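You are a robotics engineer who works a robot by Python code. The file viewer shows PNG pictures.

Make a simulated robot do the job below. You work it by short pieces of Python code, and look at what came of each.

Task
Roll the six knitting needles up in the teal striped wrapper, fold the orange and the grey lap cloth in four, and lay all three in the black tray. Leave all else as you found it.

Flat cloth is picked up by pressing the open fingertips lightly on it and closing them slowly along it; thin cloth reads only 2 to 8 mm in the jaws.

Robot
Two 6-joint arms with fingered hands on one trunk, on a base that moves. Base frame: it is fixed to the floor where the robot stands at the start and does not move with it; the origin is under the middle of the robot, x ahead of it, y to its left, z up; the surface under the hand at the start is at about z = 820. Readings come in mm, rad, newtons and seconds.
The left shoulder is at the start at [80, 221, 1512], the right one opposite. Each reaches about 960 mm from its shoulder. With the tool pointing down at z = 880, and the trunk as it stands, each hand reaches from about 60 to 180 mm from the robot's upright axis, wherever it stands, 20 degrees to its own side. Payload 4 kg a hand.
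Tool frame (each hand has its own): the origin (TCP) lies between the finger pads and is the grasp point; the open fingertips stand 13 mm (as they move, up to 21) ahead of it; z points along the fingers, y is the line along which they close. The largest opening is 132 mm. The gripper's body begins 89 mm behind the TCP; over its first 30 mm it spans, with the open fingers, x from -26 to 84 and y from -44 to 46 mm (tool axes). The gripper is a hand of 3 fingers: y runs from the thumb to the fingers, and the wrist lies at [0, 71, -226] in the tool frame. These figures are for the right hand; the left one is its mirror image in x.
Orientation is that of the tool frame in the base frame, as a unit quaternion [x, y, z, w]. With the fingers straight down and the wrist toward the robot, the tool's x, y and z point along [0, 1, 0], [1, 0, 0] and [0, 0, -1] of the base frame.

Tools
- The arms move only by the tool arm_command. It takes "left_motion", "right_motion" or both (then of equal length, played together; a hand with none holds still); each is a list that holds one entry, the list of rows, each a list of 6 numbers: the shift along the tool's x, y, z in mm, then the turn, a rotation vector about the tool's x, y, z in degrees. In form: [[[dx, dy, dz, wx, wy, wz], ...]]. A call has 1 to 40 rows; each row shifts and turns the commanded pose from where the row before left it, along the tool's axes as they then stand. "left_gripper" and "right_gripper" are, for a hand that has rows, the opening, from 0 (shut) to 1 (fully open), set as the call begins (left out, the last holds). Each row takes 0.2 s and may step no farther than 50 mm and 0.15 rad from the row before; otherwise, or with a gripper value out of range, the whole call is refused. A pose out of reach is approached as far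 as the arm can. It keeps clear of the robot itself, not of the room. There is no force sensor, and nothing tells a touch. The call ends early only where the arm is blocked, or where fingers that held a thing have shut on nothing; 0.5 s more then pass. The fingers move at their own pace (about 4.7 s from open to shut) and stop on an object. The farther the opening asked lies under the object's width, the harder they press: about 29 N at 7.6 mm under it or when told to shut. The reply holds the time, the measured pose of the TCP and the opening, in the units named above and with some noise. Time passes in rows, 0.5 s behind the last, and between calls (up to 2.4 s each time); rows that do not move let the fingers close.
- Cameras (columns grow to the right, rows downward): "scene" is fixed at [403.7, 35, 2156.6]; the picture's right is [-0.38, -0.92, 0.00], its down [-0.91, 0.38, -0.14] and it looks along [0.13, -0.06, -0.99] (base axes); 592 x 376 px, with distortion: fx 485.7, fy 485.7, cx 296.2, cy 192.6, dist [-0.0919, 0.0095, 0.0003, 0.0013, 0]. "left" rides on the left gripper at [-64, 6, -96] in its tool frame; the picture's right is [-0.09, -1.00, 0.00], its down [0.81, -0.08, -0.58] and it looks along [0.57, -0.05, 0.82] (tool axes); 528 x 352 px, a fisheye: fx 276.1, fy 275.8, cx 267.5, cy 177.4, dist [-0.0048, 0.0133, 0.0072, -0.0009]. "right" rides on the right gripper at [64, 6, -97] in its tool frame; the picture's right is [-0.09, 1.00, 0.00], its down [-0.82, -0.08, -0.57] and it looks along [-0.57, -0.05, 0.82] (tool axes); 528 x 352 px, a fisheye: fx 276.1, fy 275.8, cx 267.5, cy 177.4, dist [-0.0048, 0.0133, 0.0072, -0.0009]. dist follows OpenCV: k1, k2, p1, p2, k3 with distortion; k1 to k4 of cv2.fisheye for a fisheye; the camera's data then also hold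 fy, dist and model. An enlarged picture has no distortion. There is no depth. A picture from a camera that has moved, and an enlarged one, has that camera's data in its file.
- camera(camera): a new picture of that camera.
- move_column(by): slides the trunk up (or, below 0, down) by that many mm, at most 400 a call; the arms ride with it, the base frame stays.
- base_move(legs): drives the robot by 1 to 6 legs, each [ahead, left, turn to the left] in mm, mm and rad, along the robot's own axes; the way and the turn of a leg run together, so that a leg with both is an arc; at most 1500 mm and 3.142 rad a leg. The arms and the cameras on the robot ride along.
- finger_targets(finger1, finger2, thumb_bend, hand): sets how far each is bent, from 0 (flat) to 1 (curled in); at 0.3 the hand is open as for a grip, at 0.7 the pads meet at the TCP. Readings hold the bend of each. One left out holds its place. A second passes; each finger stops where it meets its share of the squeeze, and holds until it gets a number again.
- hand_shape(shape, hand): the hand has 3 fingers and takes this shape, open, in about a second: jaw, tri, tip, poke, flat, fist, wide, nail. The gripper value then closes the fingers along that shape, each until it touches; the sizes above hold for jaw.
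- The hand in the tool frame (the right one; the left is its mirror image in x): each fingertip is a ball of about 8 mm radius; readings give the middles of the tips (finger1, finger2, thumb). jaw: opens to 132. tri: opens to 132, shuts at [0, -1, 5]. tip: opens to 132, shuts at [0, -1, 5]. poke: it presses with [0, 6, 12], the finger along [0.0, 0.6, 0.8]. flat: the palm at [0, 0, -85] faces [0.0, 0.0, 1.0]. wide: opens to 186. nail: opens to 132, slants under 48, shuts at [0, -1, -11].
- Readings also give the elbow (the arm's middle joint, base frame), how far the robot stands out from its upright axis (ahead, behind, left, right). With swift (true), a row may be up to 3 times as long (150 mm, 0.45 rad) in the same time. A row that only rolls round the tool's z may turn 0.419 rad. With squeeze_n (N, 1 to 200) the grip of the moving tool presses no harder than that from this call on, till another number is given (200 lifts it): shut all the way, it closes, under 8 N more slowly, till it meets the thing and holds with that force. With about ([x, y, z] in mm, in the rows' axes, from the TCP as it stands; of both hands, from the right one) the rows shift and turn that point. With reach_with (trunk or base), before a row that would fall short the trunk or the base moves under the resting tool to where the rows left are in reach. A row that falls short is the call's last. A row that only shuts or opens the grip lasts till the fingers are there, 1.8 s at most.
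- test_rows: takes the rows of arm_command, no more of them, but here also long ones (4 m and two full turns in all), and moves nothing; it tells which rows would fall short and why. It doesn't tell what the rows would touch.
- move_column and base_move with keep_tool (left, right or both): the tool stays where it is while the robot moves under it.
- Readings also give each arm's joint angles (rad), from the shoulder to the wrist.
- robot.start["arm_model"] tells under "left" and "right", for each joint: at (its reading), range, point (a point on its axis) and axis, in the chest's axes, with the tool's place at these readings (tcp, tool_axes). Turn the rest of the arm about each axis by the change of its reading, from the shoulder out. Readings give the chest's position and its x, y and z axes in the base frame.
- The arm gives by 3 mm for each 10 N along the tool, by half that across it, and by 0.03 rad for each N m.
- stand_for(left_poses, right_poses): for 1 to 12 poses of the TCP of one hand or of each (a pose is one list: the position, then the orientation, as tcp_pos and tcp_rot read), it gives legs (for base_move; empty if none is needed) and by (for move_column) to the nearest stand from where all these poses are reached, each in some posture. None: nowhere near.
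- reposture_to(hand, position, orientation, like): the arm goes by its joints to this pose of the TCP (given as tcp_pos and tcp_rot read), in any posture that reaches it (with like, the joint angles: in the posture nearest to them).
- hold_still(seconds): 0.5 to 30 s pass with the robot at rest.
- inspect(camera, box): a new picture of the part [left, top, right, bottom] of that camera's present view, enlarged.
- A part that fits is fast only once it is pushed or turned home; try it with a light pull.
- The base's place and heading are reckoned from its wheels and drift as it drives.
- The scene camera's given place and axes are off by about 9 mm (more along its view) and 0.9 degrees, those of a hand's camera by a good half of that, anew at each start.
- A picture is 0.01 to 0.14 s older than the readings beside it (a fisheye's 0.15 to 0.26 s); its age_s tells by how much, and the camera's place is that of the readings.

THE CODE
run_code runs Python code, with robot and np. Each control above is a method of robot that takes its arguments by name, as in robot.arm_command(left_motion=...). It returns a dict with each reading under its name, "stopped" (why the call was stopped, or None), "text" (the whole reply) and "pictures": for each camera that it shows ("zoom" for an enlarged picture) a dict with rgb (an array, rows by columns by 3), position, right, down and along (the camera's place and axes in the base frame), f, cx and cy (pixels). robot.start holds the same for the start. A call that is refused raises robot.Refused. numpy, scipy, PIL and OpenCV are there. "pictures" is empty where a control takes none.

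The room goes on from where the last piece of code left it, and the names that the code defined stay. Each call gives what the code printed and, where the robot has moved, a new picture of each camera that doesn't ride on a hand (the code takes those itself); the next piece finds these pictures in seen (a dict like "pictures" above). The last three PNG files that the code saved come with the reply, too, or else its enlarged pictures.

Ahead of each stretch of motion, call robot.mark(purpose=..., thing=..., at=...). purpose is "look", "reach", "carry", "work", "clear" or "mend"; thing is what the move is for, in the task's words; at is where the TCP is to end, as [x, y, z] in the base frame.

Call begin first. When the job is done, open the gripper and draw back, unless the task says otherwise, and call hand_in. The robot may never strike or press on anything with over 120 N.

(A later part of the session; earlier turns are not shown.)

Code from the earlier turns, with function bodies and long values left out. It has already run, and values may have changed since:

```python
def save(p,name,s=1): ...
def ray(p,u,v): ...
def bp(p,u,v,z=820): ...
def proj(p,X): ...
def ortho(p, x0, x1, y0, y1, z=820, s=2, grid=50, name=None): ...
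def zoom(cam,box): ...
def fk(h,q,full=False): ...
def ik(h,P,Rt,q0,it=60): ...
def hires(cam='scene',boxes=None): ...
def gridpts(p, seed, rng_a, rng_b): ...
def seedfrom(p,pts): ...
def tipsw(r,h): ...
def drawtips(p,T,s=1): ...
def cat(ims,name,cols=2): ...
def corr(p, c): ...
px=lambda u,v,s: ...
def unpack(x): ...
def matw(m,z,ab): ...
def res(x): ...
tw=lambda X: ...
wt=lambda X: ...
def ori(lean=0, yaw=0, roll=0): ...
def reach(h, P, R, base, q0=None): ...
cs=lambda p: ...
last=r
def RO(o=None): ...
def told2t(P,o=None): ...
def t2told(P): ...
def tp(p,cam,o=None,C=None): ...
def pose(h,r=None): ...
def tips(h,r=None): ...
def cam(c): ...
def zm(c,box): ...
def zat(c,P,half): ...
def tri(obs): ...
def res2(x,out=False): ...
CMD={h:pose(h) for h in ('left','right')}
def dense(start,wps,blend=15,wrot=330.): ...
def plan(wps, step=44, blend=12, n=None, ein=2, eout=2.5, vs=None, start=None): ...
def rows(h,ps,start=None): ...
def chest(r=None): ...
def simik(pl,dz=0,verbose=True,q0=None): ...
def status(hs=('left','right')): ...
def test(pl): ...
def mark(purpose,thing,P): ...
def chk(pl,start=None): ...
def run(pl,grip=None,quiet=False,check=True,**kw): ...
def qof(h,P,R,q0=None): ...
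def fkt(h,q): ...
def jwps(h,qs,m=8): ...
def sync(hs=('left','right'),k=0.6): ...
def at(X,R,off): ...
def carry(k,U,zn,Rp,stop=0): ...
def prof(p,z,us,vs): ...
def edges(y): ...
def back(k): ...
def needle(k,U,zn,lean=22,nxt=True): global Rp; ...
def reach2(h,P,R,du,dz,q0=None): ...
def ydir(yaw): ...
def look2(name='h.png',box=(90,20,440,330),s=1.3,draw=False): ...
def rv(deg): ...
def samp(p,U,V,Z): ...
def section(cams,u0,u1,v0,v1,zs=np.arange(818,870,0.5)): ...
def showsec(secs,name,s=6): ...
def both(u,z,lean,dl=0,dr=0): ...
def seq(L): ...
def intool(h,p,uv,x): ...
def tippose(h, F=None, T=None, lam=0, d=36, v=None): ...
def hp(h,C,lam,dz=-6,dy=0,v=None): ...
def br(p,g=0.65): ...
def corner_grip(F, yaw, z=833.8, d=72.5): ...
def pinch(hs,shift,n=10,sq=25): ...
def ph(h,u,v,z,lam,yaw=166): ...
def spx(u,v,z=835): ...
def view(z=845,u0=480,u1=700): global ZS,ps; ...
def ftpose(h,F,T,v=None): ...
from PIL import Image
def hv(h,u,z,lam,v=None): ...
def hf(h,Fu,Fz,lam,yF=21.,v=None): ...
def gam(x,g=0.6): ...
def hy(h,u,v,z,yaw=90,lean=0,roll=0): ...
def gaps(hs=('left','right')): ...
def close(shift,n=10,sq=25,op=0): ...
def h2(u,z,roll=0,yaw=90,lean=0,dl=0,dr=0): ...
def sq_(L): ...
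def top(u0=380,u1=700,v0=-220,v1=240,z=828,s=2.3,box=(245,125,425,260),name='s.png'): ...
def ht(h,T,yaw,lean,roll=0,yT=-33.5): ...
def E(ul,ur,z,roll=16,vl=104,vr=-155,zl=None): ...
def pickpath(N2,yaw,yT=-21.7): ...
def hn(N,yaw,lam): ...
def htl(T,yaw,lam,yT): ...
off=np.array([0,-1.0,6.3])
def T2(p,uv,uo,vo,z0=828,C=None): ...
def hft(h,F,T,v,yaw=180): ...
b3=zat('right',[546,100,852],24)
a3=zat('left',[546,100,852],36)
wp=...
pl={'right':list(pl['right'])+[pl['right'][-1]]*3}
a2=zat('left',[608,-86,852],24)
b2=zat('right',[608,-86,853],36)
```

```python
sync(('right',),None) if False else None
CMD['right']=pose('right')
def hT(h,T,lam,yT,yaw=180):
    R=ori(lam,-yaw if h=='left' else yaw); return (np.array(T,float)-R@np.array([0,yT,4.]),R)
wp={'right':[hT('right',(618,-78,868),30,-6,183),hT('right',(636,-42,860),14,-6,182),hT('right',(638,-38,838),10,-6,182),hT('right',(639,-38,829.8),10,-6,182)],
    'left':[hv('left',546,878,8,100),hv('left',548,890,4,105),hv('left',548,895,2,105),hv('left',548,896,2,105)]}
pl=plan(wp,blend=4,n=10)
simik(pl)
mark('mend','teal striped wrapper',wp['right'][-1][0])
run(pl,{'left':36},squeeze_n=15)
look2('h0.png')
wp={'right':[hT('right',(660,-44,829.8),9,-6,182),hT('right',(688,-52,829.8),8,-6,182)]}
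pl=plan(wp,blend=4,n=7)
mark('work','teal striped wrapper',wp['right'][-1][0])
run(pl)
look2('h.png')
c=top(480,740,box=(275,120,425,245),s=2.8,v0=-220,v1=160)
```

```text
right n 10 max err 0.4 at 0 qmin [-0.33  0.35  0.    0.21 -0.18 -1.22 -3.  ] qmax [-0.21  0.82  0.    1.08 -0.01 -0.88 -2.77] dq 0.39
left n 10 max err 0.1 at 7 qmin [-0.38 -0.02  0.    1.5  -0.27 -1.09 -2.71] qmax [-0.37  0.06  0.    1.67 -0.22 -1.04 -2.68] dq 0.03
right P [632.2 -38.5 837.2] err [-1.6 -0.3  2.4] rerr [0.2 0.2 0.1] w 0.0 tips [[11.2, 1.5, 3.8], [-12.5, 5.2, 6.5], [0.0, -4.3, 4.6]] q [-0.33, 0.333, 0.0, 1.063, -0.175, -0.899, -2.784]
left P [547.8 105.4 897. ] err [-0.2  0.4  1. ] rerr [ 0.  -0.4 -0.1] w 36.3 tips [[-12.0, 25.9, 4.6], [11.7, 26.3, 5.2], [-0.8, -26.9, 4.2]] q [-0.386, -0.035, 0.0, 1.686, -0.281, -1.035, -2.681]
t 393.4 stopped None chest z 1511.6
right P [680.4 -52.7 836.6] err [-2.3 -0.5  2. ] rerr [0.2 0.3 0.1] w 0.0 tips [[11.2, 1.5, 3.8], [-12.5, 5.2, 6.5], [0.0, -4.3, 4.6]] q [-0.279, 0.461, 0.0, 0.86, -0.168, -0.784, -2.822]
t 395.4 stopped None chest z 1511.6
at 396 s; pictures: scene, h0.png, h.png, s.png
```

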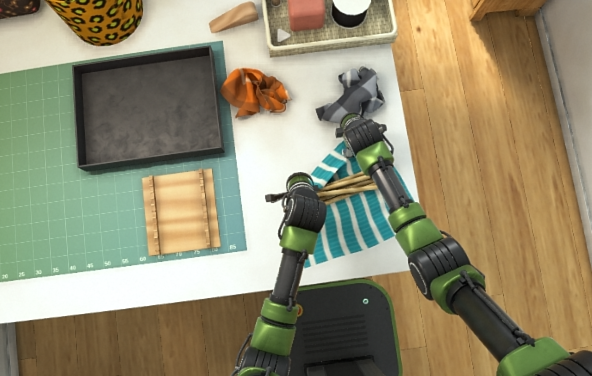

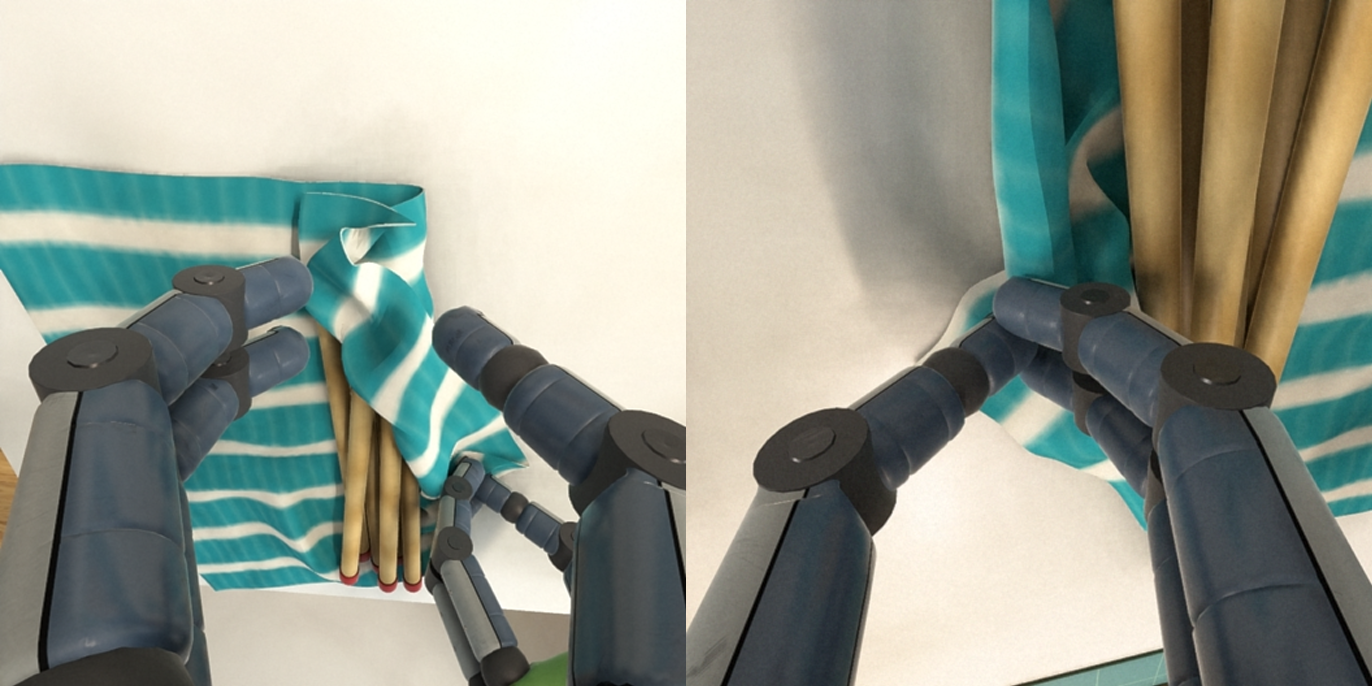

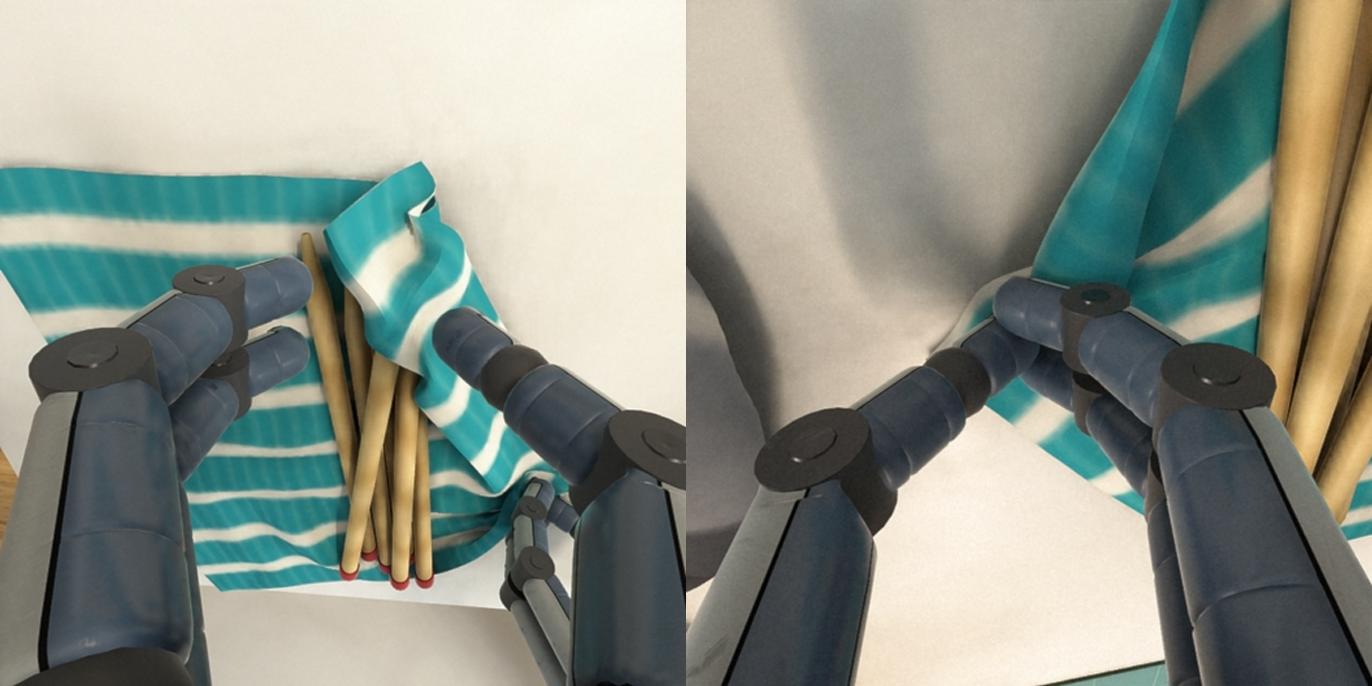

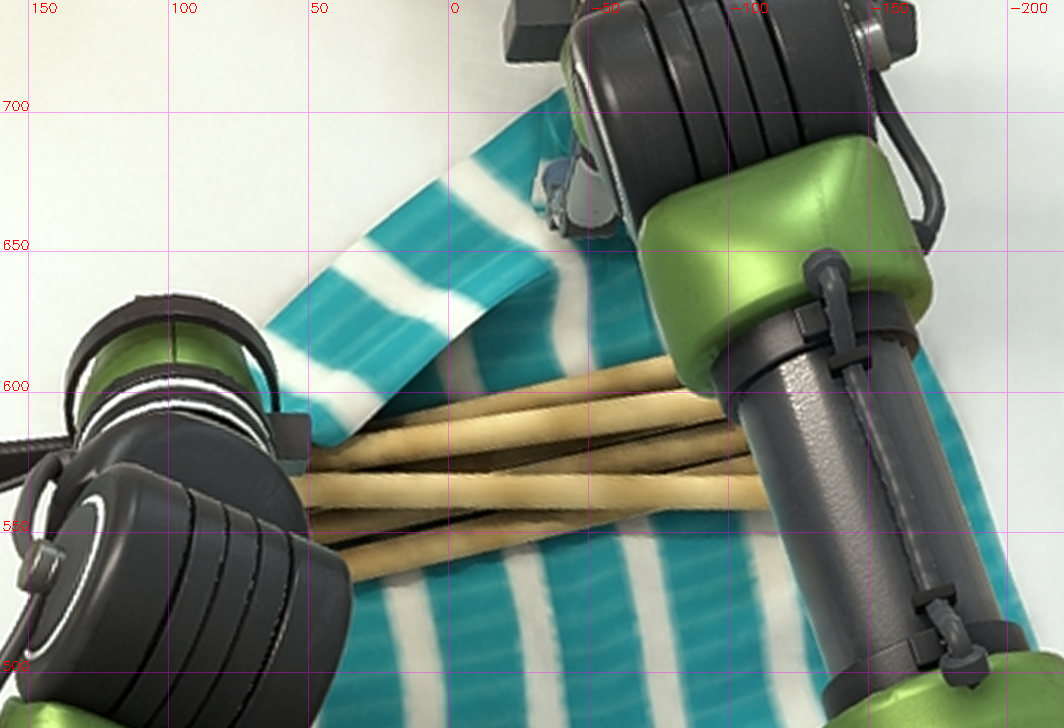

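```python
wp={'right':[hT('right',(688,-56,842),6,-5,182),hT('right',(692,-95,850),2,-5,180),hT('right',(695,-130,848),0,-5,178)]}
pl=plan(wp,blend=6,step=22)
mark('work','teal striped wrapper',wp['right'][-1][0])
run(pl)
print(gaps())
look2('h.png')
c=top(480,740,box=(275,120,425,245),s=2.8,v0=-220,v1=160)
```

```text
right P [ 688.4 -129.7  853.6] err [-1.6  0.2  1.6] rerr [ 0.1  0.2 -0.3] w 0.0 tips [[11.2, 1.5, 3.8], [-12.5, 5.2, 6.5], [0.0, -4.3, 4.6]] q [-0.148, 0.311, 0.0, 1.119, -0.162, -0.747, -2.885]
t 397.5 stopped None chest z 1511.6
{'left': (np.float64(52.8), np.float64(53.2)), 'right': (np.float64(5.8), np.float64(9.5))}
at 399 s; pictures: scene, h.png, s.png
```

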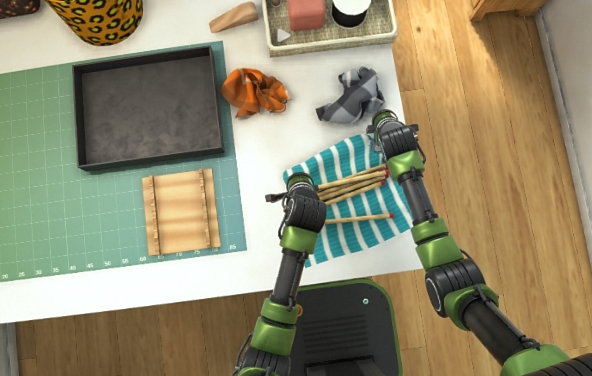

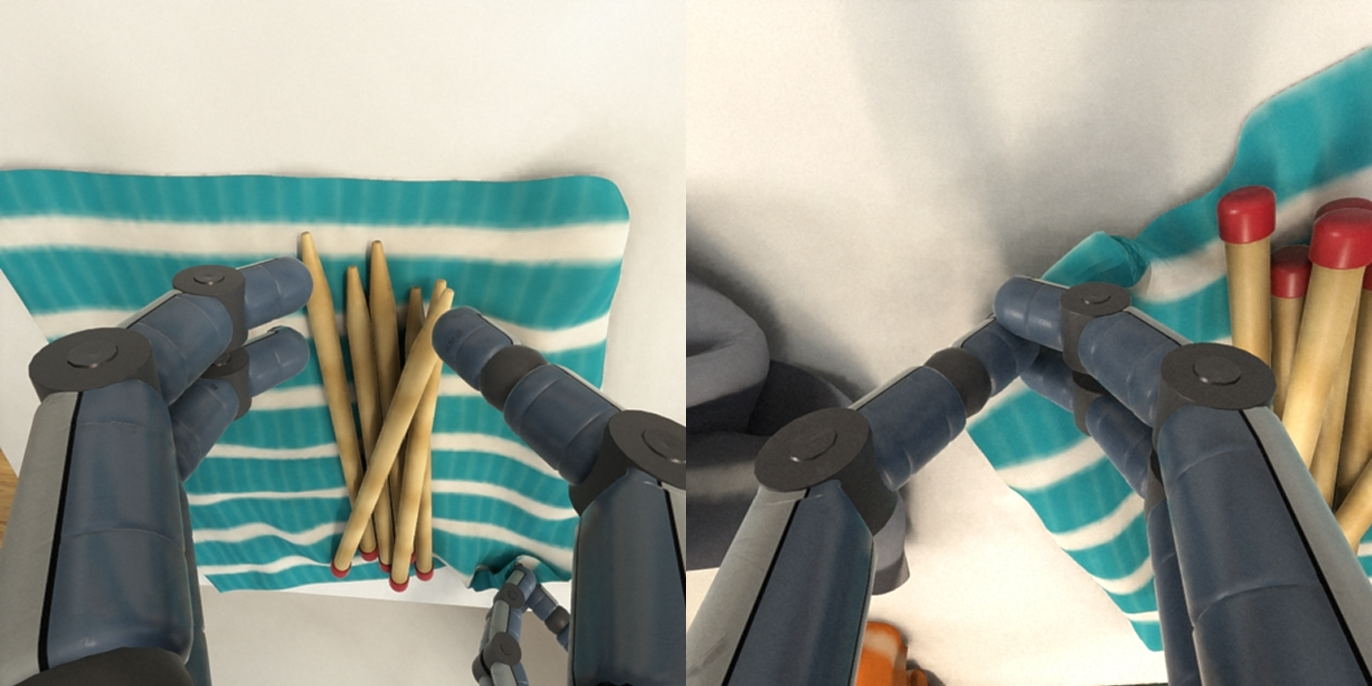

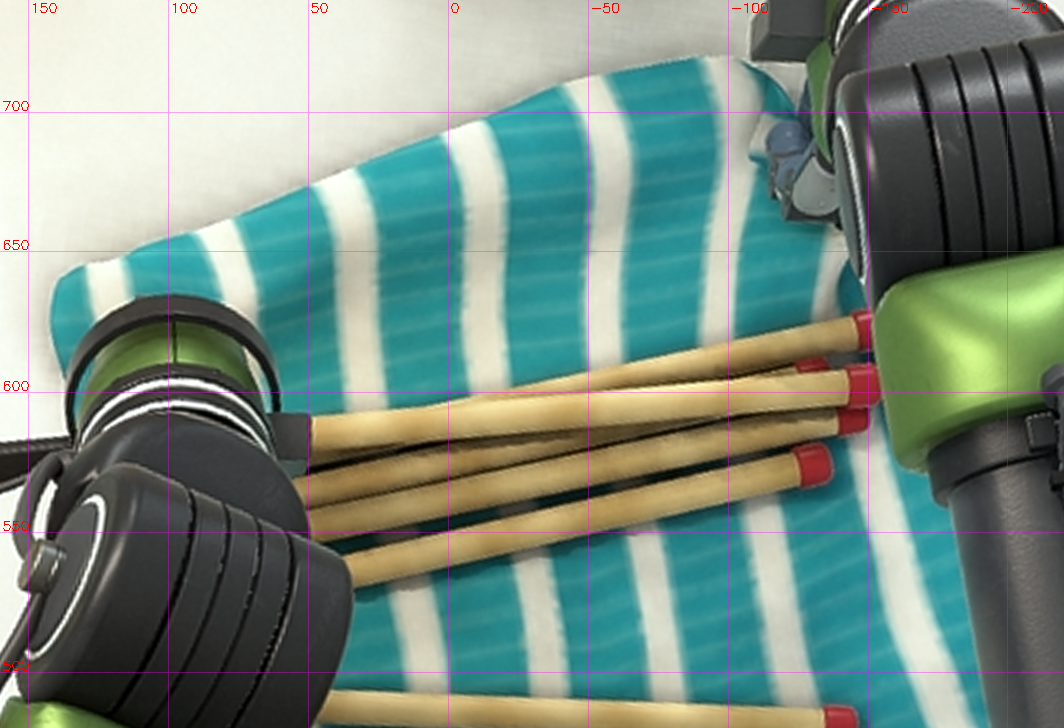

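```python
status()
import inspect as _i
top(330,780,-260,220,822,2.2,(245,125,435,300))
look2('h.png')
```

```text
left P [547.8 105.1 897. ] err [-0.2  0.1  1. ] rerr [ 0.  -0.4 -0.1] w 36.3 tips [[-12.0, 25.9, 4.6], [11.7, 26.3, 5.2], [-0.8, -26.9, 4.2]] q [-0.386, -0.035, 0.0, 1.688, -0.281, -1.037, -2.681]
right P [ 688.4 -129.7  853.6] err [-1.6  0.2  1.6] rerr [ 0.1  0.2 -0.3] w 0.0 tips [[11.2, 1.5, 3.8], [-12.5, 5.2, 6.5], [0.0, -4.3, 4.6]] q [-0.148, 0.311, 0.0, 1.119, -0.162, -0.747, -2.885]
t 397.5 stopped None chest z 1511.6
at 399 s; pictures: s.png, h.png
```

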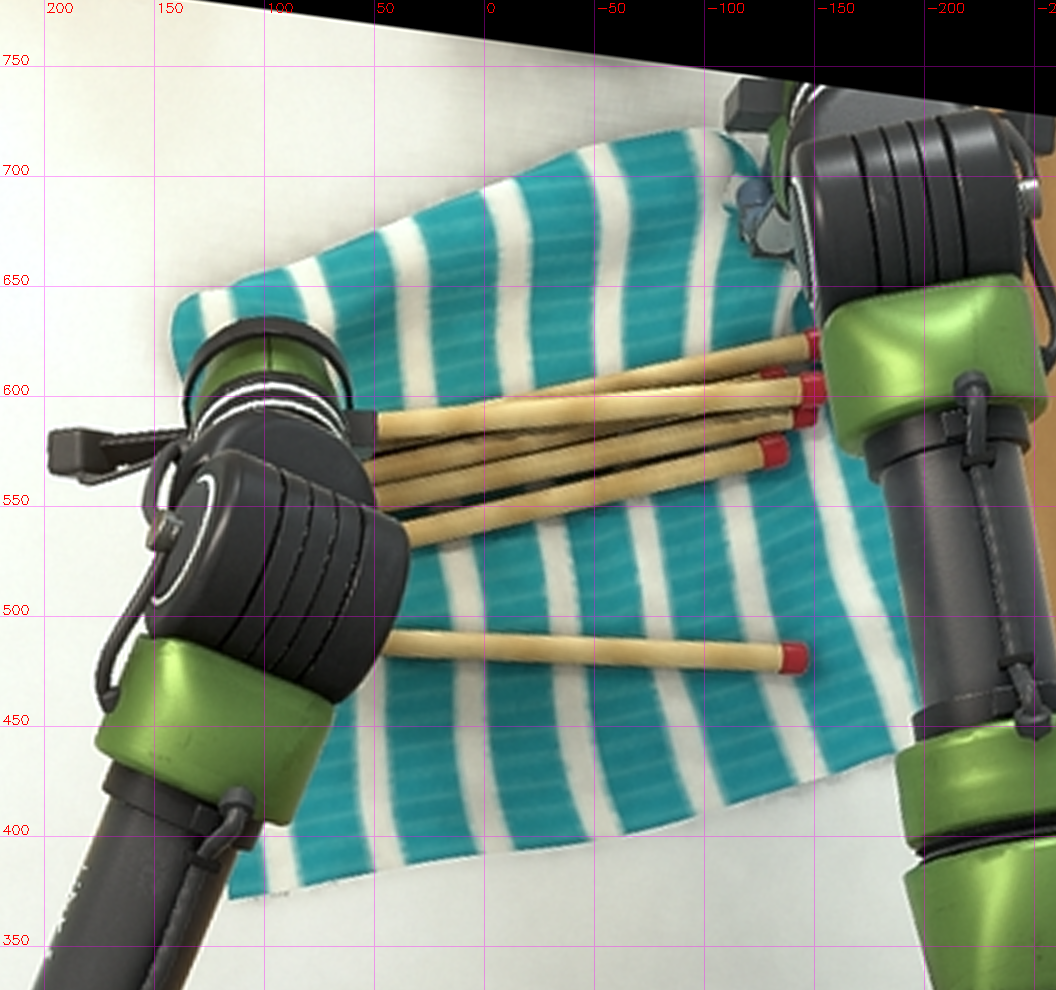

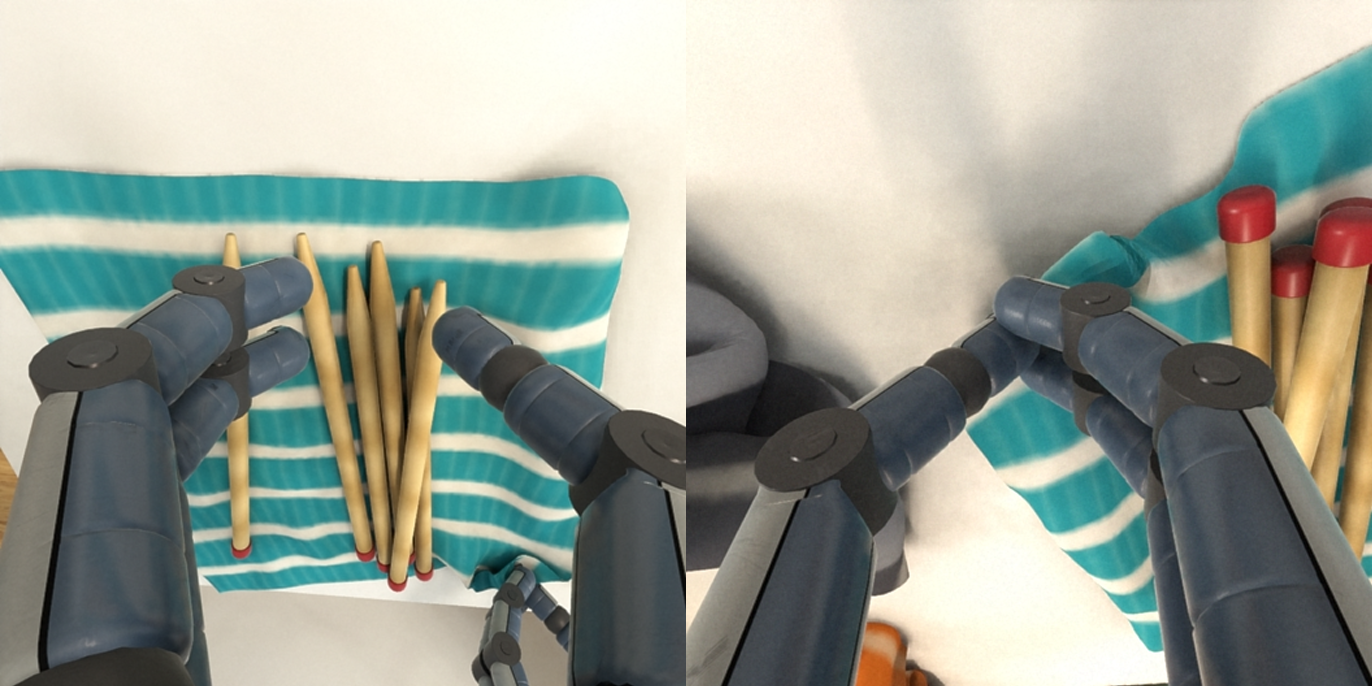

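```python
a=zm('left',[300,230,440,352]); b=zm('left',[330,70,470,250]); c=zm('right',[190,100,350,260])
cat([a['rgb'],b['rgb'],c['rgb']],'z.png',3)
pL=cam('left'); pR=cam('right')
cat([pL['rgb'],pR['rgb']],'f.png',2)
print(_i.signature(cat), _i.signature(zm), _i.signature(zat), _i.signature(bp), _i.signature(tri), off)
```

```text
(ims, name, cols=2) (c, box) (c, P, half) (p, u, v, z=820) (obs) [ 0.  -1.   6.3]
at 399 s; pictures: z.png, f.png
```

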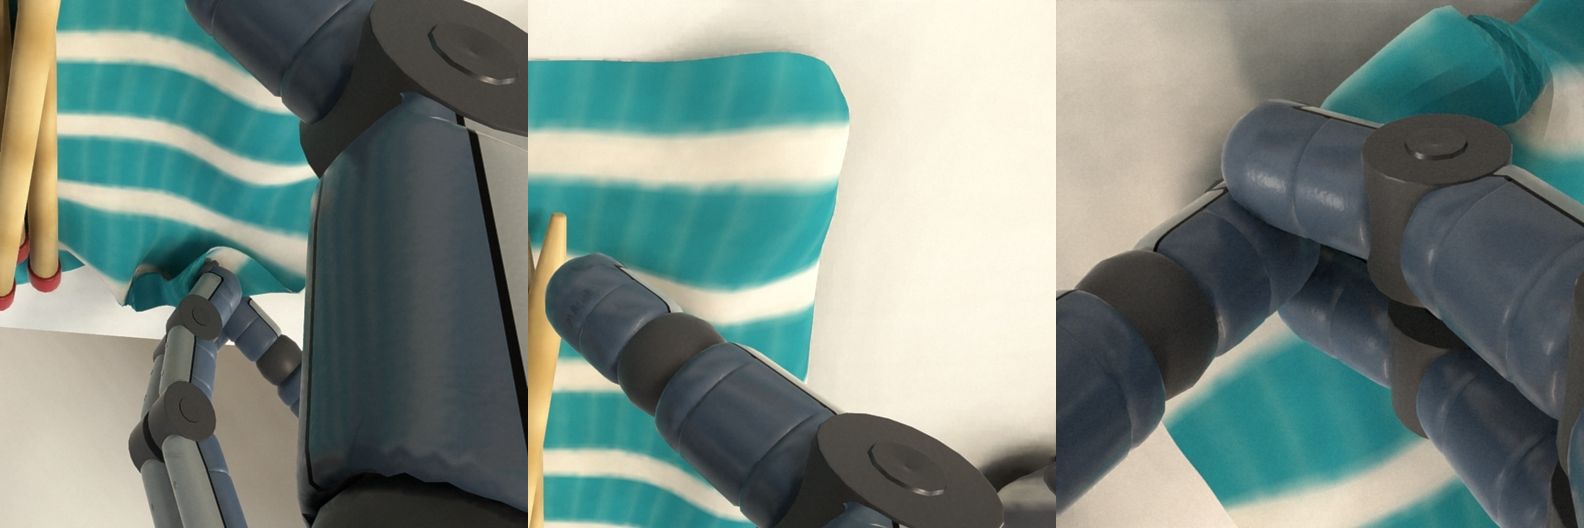

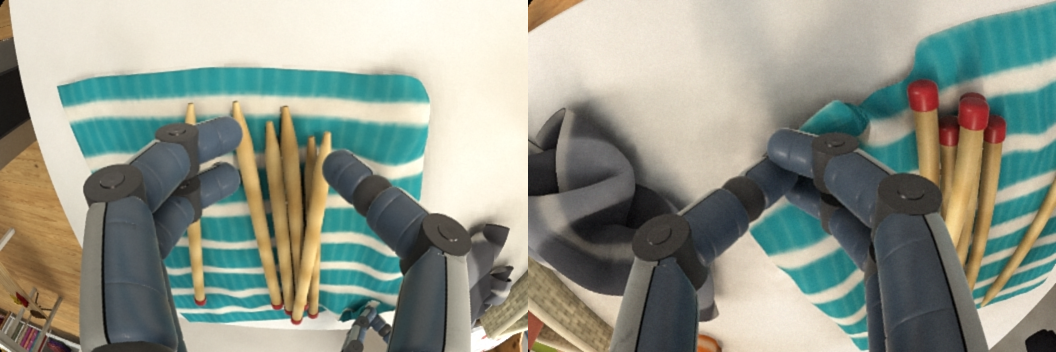

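```python
a=ortho(pL,330,780,-260,220,z=824,s=1.6); b=ortho(pR,330,780,-260,220,z=824,s=1.6)
cat([a,b],'o.png',2)
print(bp(pL,58,86,822), bp(pL,420,78,830), bp(pL,430,108,830), bp(pL,422,200,826))
print(pL['position'])
```

```text
[370.644 116.448 822.   ] [633.008 142.47  830.   ] [647.699 123.802 830.   ] [677.629  42.267 826.   ]
[536.9   166.972 994.635]
at 399 s; pictures: o.png
```

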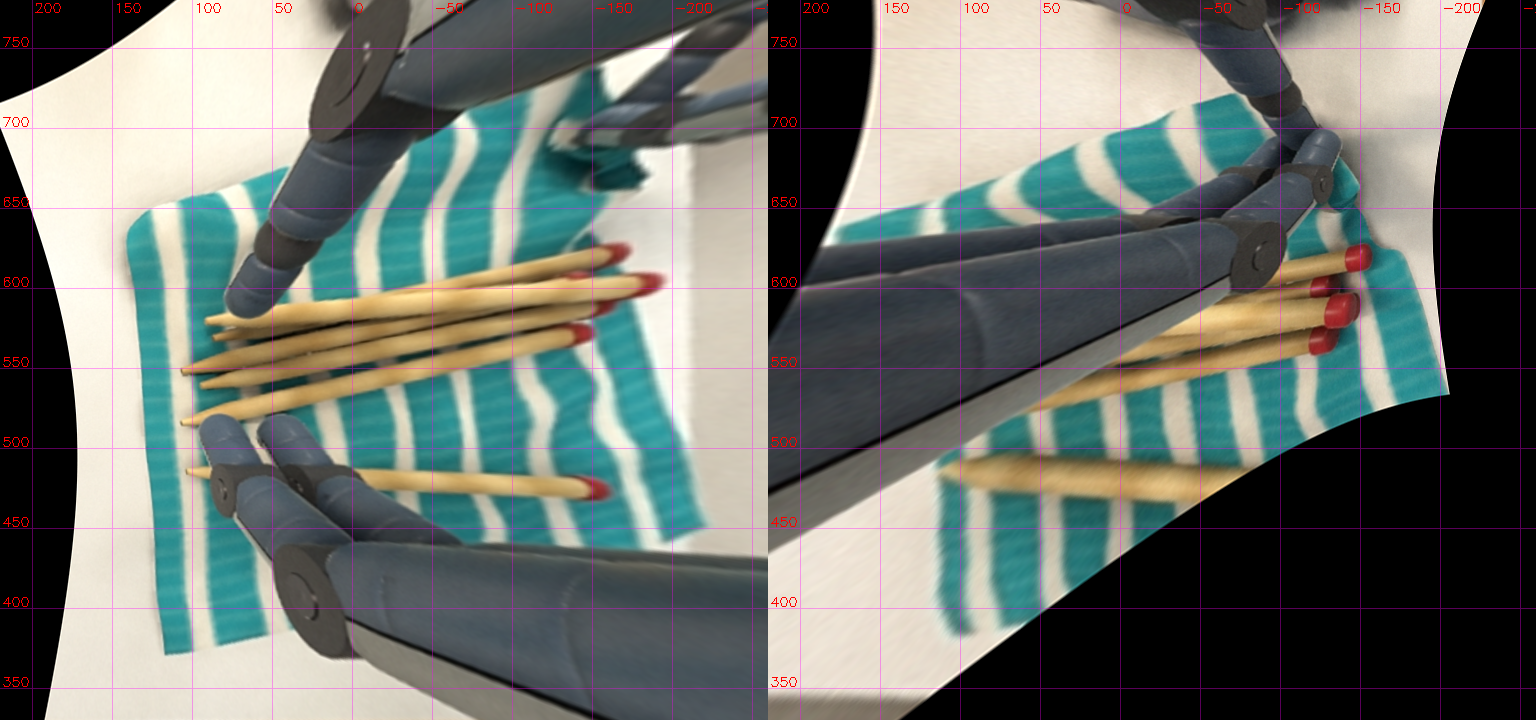

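```python
C=zm('scene',[290,160,400,270])
im=ortho(C,450,650,-180,60,z=829,s=4,grid=25); Image.fromarray(im).save('s.png')
N=np.array([485.5,-22,829.])
Ph,Rh=hn(N+[0,0,24],-182.2,0)
mark('reach','the loose knitting needle',Ph-[0,0,20])
pl=plan({'left':[(np.array([500,10,880.]),ori(0,-181.5)),(Ph,Rh)]})
run(pl,{'left':20})
p=zm('left',[130,40,410,320])
o=ortho(p,440,540,-110,30,z=829,s=5,grid=10)
cat([drawtips(p,tips('left'),1.0),o],'h.png',2)
print(tips('left'))
```

```text
left P [484.  -22.4 860. ] err [-0.5 -0.5  0.7] rerr [ 0.2 -0.3  0.1] w 18.9 tips [[-11.8, 17.2, 5.5], [11.7, 18.0, 5.4], [-0.1, -19.4, 4.2]] q [-0.773, 0.003, 0.0, 1.531, -0.536, -1.044, -2.239]
t 401.0 stopped None chest z 1511.6
[[467.3    -9.98  854.455]
 [465.64  -33.435 854.464]
 [503.44  -23.018 855.9  ]]
at 401 s; pictures: scene, s.png, h.png
```

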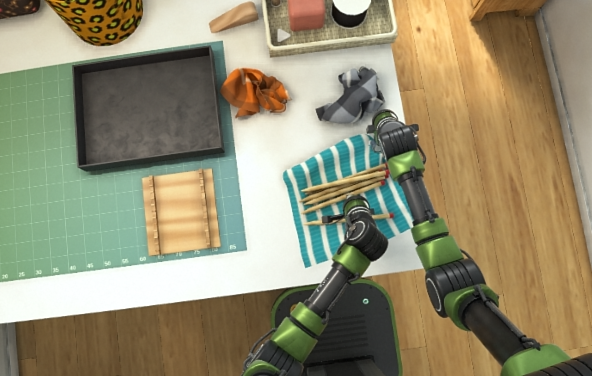

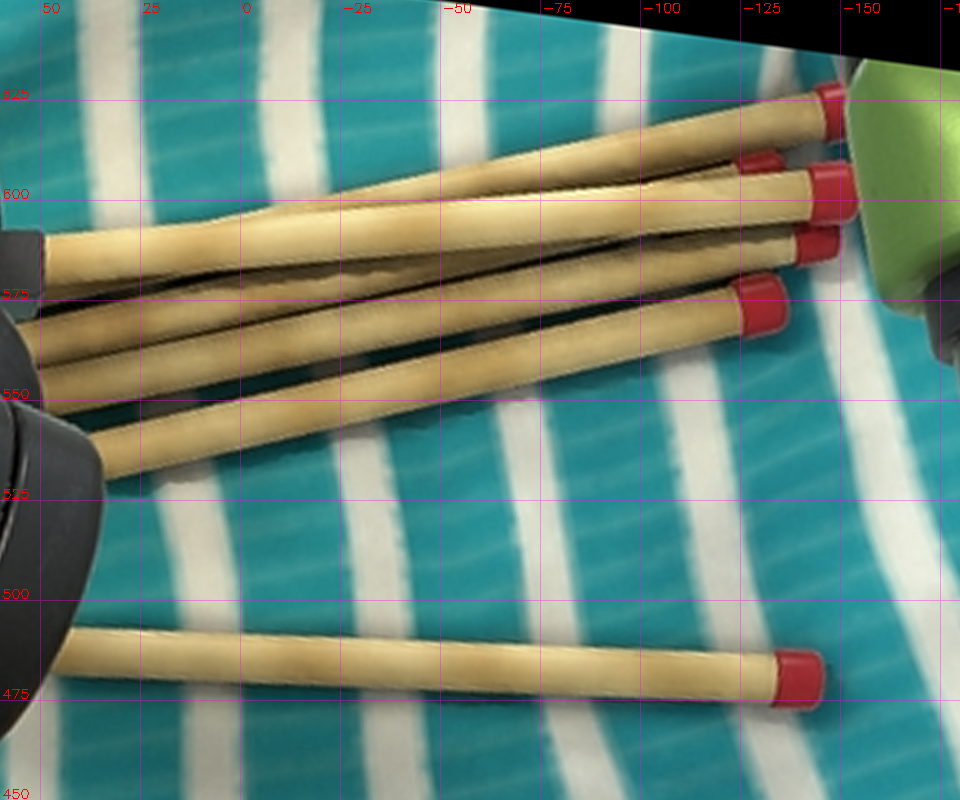

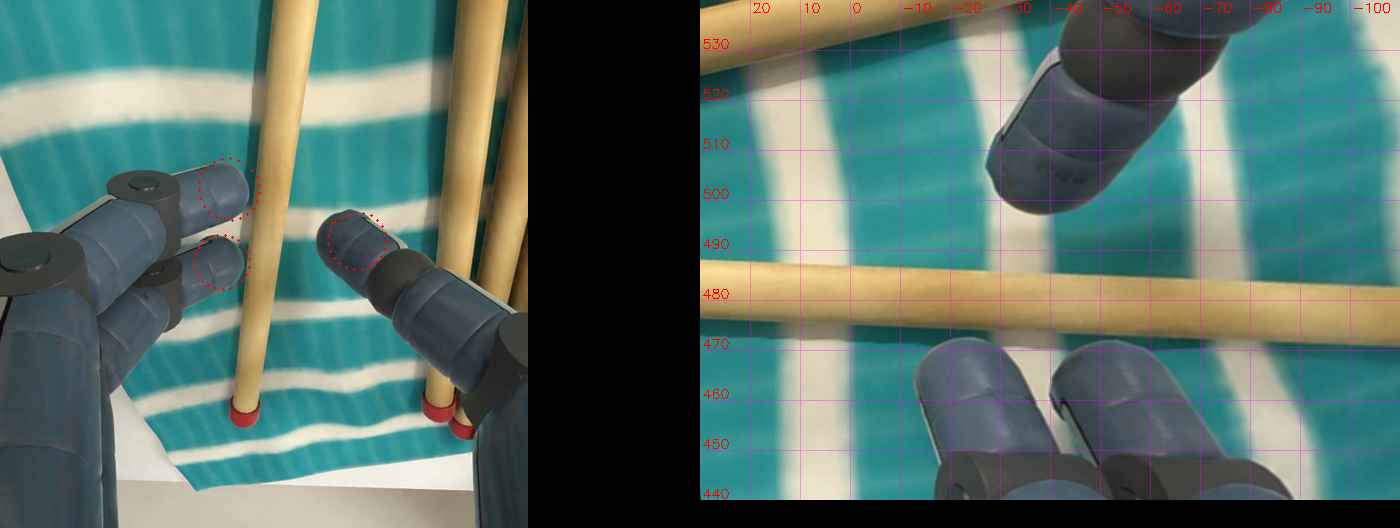

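```python
N=np.array([483.2,-22,829.])
P,R=hn(N,-182.2,0); P[2]=833.6
mark('reach','the loose knitting needle',P)
run(plan({'left':[(P,R)]},n=4),quiet=True)
close({'left':(0,0,0)},n=6,sq=4)
p=zm('left',[130,40,410,320]); cat([drawtips(p,[],1.0)],'h.png',1)
```

```text
left P [482.5 -22.2 835.5] err [ 0.3 -0.3  1.9] rerr [ 0.1 -0.2  0.1] w 5.4 tips [[-12.9, 10.4, 6.2], [12.2, 11.1, 6.9], [0.1, -13.1, 3.9]] q [-0.773, 0.014, 0.0, 1.447, -0.559, -0.983, -2.192]
t 404.3 stopped None chest z 1511.6
gaps {'left': (np.float64(23.5), np.float64(24.2))}
at 404 s; pictures: scene, h.png
```

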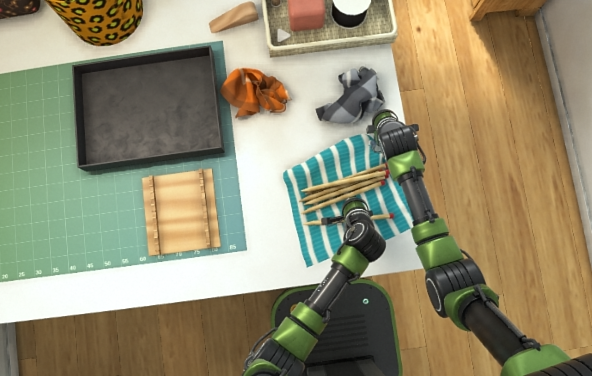

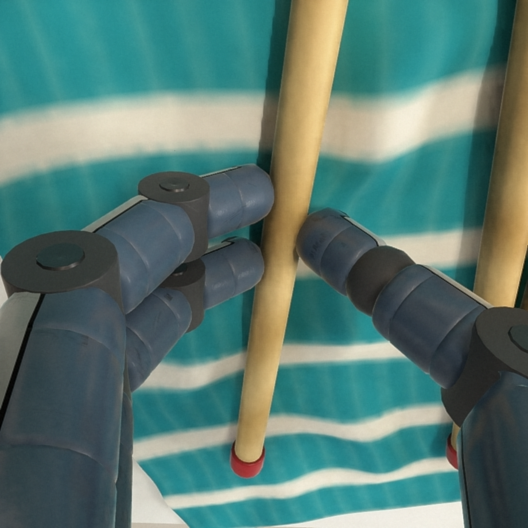

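```python
Nt=np.array([571.,-24,841.])
P0,R0=CMD['left']
Pa,Ra=hn(Nt+[0,0,13],-175,18)
mark('carry','the loose knitting needle',Pa-[0,0,7])
Pr,Rr=CMD['right']
pl=plan({'left':[(P0+[0,0,16],R0),hn([510,-23,860],-180,4),(Pa,Ra)],
         'right':[(Pr,Rr),(Pr+[0,-5,-2],Rr),(Pr+[0,-12,-5],Rr)]},step=14,blend=8,vs=[0.5,1,1])
print(len(pl['left']))
run(pl)
p=zm('left',[110,0,440,330]); cat([drawtips(p,[],1.3)],'h.png',1)
C=top(430,760,-230,180,835,2.4,(265,110,425,280))
```

```text
13
left P [572.1 -24.  861.6] err [ 0.1 -0.1  1.3] rerr [-0.1 -0.3 -0. ] w 5.1 tips [[-12.9, 10.4, 6.2], [12.2, 11.1, 6.9], [0.1, -13.1, 3.9]] q [-0.552, 0.374, 0.0, 1.082, -0.253, -1.148, -2.424]
right P [ 687.7 -142.3  848.7] err [-2.3 -0.5  1.7] rerr [ 0.1  0.2 -0.3] w 0.0 tips [[11.2, 1.5, 3.8], [-12.5, 5.2, 6.5], [0.0, -4.3, 4.6]] q [-0.124, 0.307, 0.0, 1.112, -0.143, -0.733, -2.918]
t 407.8 stopped None chest z 1511.6
at 408 s; pictures: scene, h.png, s.png
```

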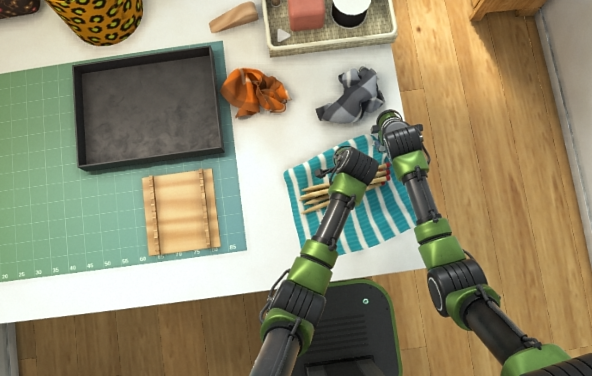

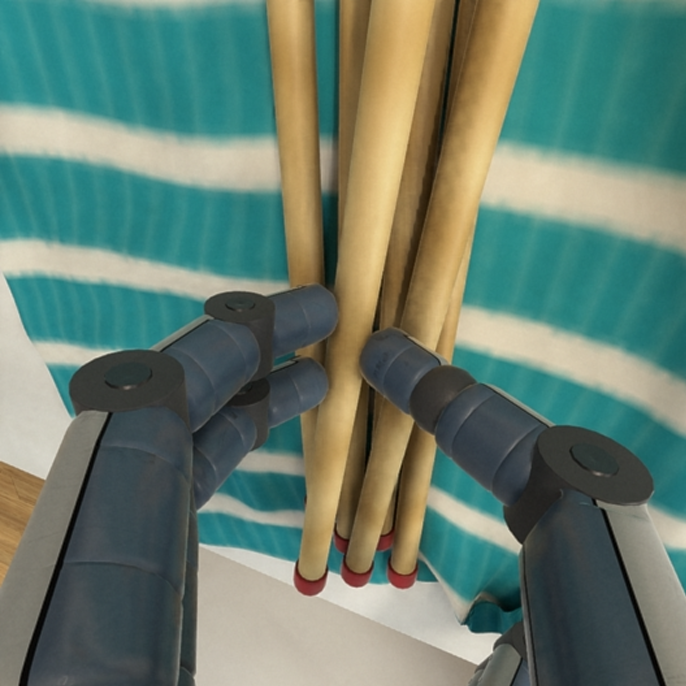

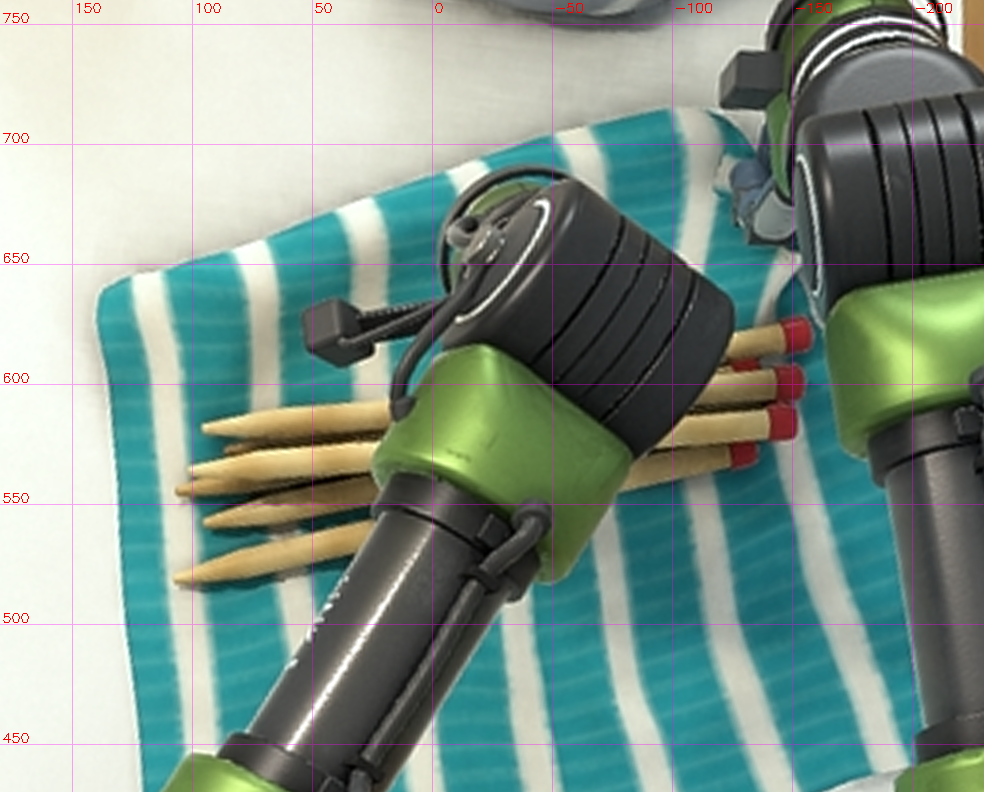

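```python
tt=np.array([[-12.9,10.4,6.2],[12.2,11.1,6.9],[0.1,-13.1,3.9]])
print(tips('left'))
for lam in (18,0,-10,-15,-20,-25):
  for ut in (571,567):
    for dz in np.arange(0,15,0.5):
        P,R=hn([ut,-24,841+dz],-175,lam); W=P+tt@R.T
        dT=np.hypot(W[2,0]-591,W[2,2]-841)
        if dT>=14 and W[:2,2].min()>=843: break
    print(lam,ut,'drop',dz,'thumb',W[2],'fing z',W[:2,2])
```

```text
[[559.188 -12.21  858.834]
 [560.489 -37.293 858.431]
 [583.314 -23.169 853.897]]
18 571 drop 13.5 thumb [583.212 -23.032 853.043] fing z [858.118 857.668]
18 567 drop 9.5 thumb [579.212 -23.032 849.043] fing z [854.118 853.668]
0 571 drop 9.5 thumb [583.063 -23.045 852.9  ] fing z [850.6 849.9]
0 567 drop 5.0 thumb [579.063 -23.045 848.4  ] fing z [846.1 845.4]
-10 571 drop 7.0 thumb [582.464 -23.097 852.465] fing z [846.119 845.308]
-10 567 drop 5.0 thumb [578.464 -23.097 850.465] fing z [844.119 843.308]
-15 571 drop 6.0 thumb [582.033 -23.135 852.45 ] fing z [844.146 843.289]
-15 567 drop 6.0 thumb [578.033 -23.135 852.45 ] fing z [844.146 843.289]
-20 571 drop 7.0 thumb [581.518 -23.18  854.394] fing z [844.195 843.298]
-20 567 drop 7.0 thumb [577.518 -23.18  854.394] fing z [844.195 843.298]
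-25 571 drop 8.0 thumb [580.923 -23.232 856.289] fing z [844.273 843.343]
-25 567 drop 8.0 thumb [576.923 -23.232 856.289] fing z [844.273 843.343]
at 408 s; pictures: none, as the robot has not moved
```

```python
P,R=hn([566,-24,844.6],-175,-6)
mark('carry','the loose knitting needle',P)
run(plan({'left':[(P,R)]},n=6),quiet=True)
print(tips('left'))
mark('clear','the loose knitting needle',P+[-3,0,22])
pl={'left':[(P,R),(P,R),(P+[-1,0,0.3],R),(P+[-2.5,0,1],R),(P+[-3,0,2],R),(P+[-3,0,8],R),(P+[-3,0,16],R),(P+[-3,0,22],R)]}
run(pl,{'left':15},squeeze_n=10)
p=zm('left',[110,0,440,330]); cat([drawtips(p,[],1.3)],'h.png',1)
C=top(430,760,-230,180,835,2.4,(265,110,425,280))
```

```text
[[553.491 -12.369 844.291]
 [555.052 -37.43  843.589]
 [577.652 -23.298 849.12 ]]
left P [561.  -24.6 873.1] err [-0.4 -0.4  0.3] rerr [-0.2 -0.1  0.1] w 16.2 tips [[-12.0, 15.9, 5.3], [11.9, 15.7, 5.3], [0.8, -16.4, 4.2]] q [-0.702, 0.134, 0.0, 1.389, -0.658, -1.004, -2.128]
t 412.2 stopped None chest z 1511.6
at 412 s; pictures: scene, h.png, s.png
```

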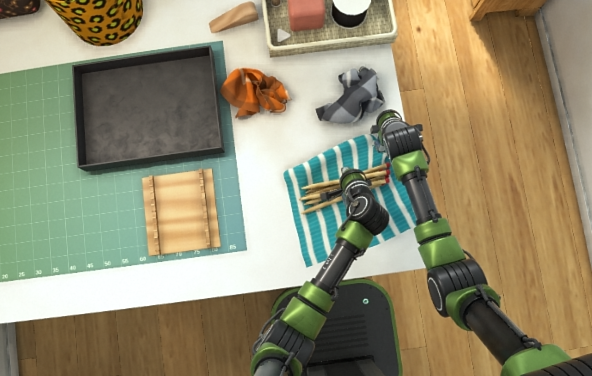

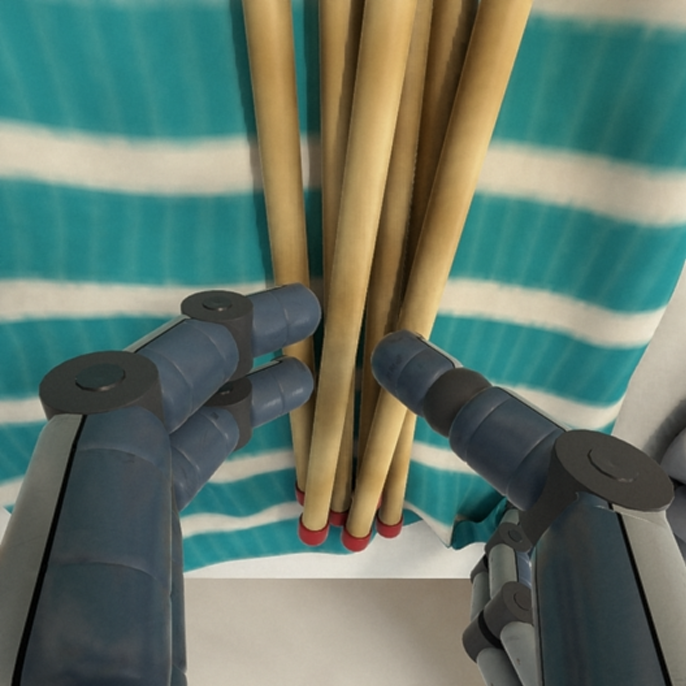

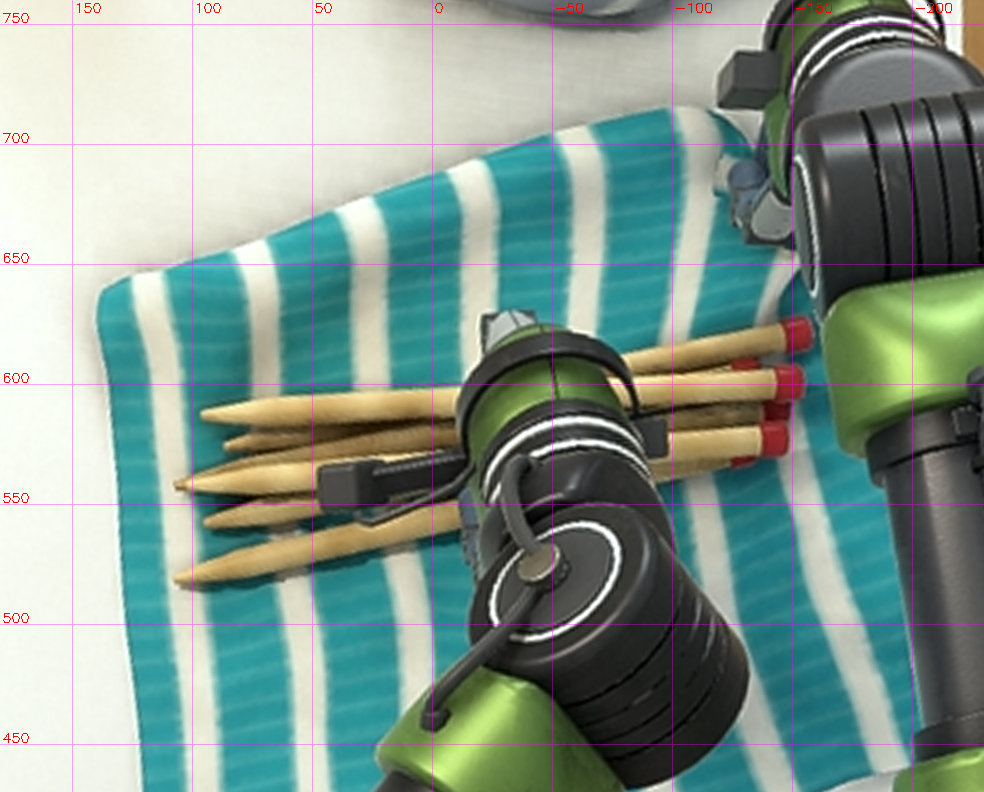

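```python
P,R=hy('left',640,108,866,168,0,0)
mark('reach','the teal wrapper, far left corner',P-[0,0,32])
pl=plan({'left':[(np.array([600,40,885.]),ori(-2,-172)),(P,R)]})
run(pl,{'left':36},squeeze_n=25)
p=zm('left',[130,0,460,330]); pR=zm('right',[300,150,528,352])
cat([drawtips(p,[],1.4),drawtips(pR,[],1.4)],'h.png',2)
C=top(430,760,-230,180,835,2.4,(265,110,425,280))
```

```text
left P [639.3 107.7 867.1] err [-0.7 -0.3  1.1] rerr [-0.  -0.3 -0.1] w 36.9 tips [[-13.0, 25.9, 4.0], [11.7, 25.9, 4.8], [-0.3, -27.6, 4.3]] q [-0.337, 0.204, 0.0, 1.307, -0.436, -0.93, -2.428]
t 413.9 stopped None chest z 1511.6
at 414 s; pictures: scene, h.png, s.png
```

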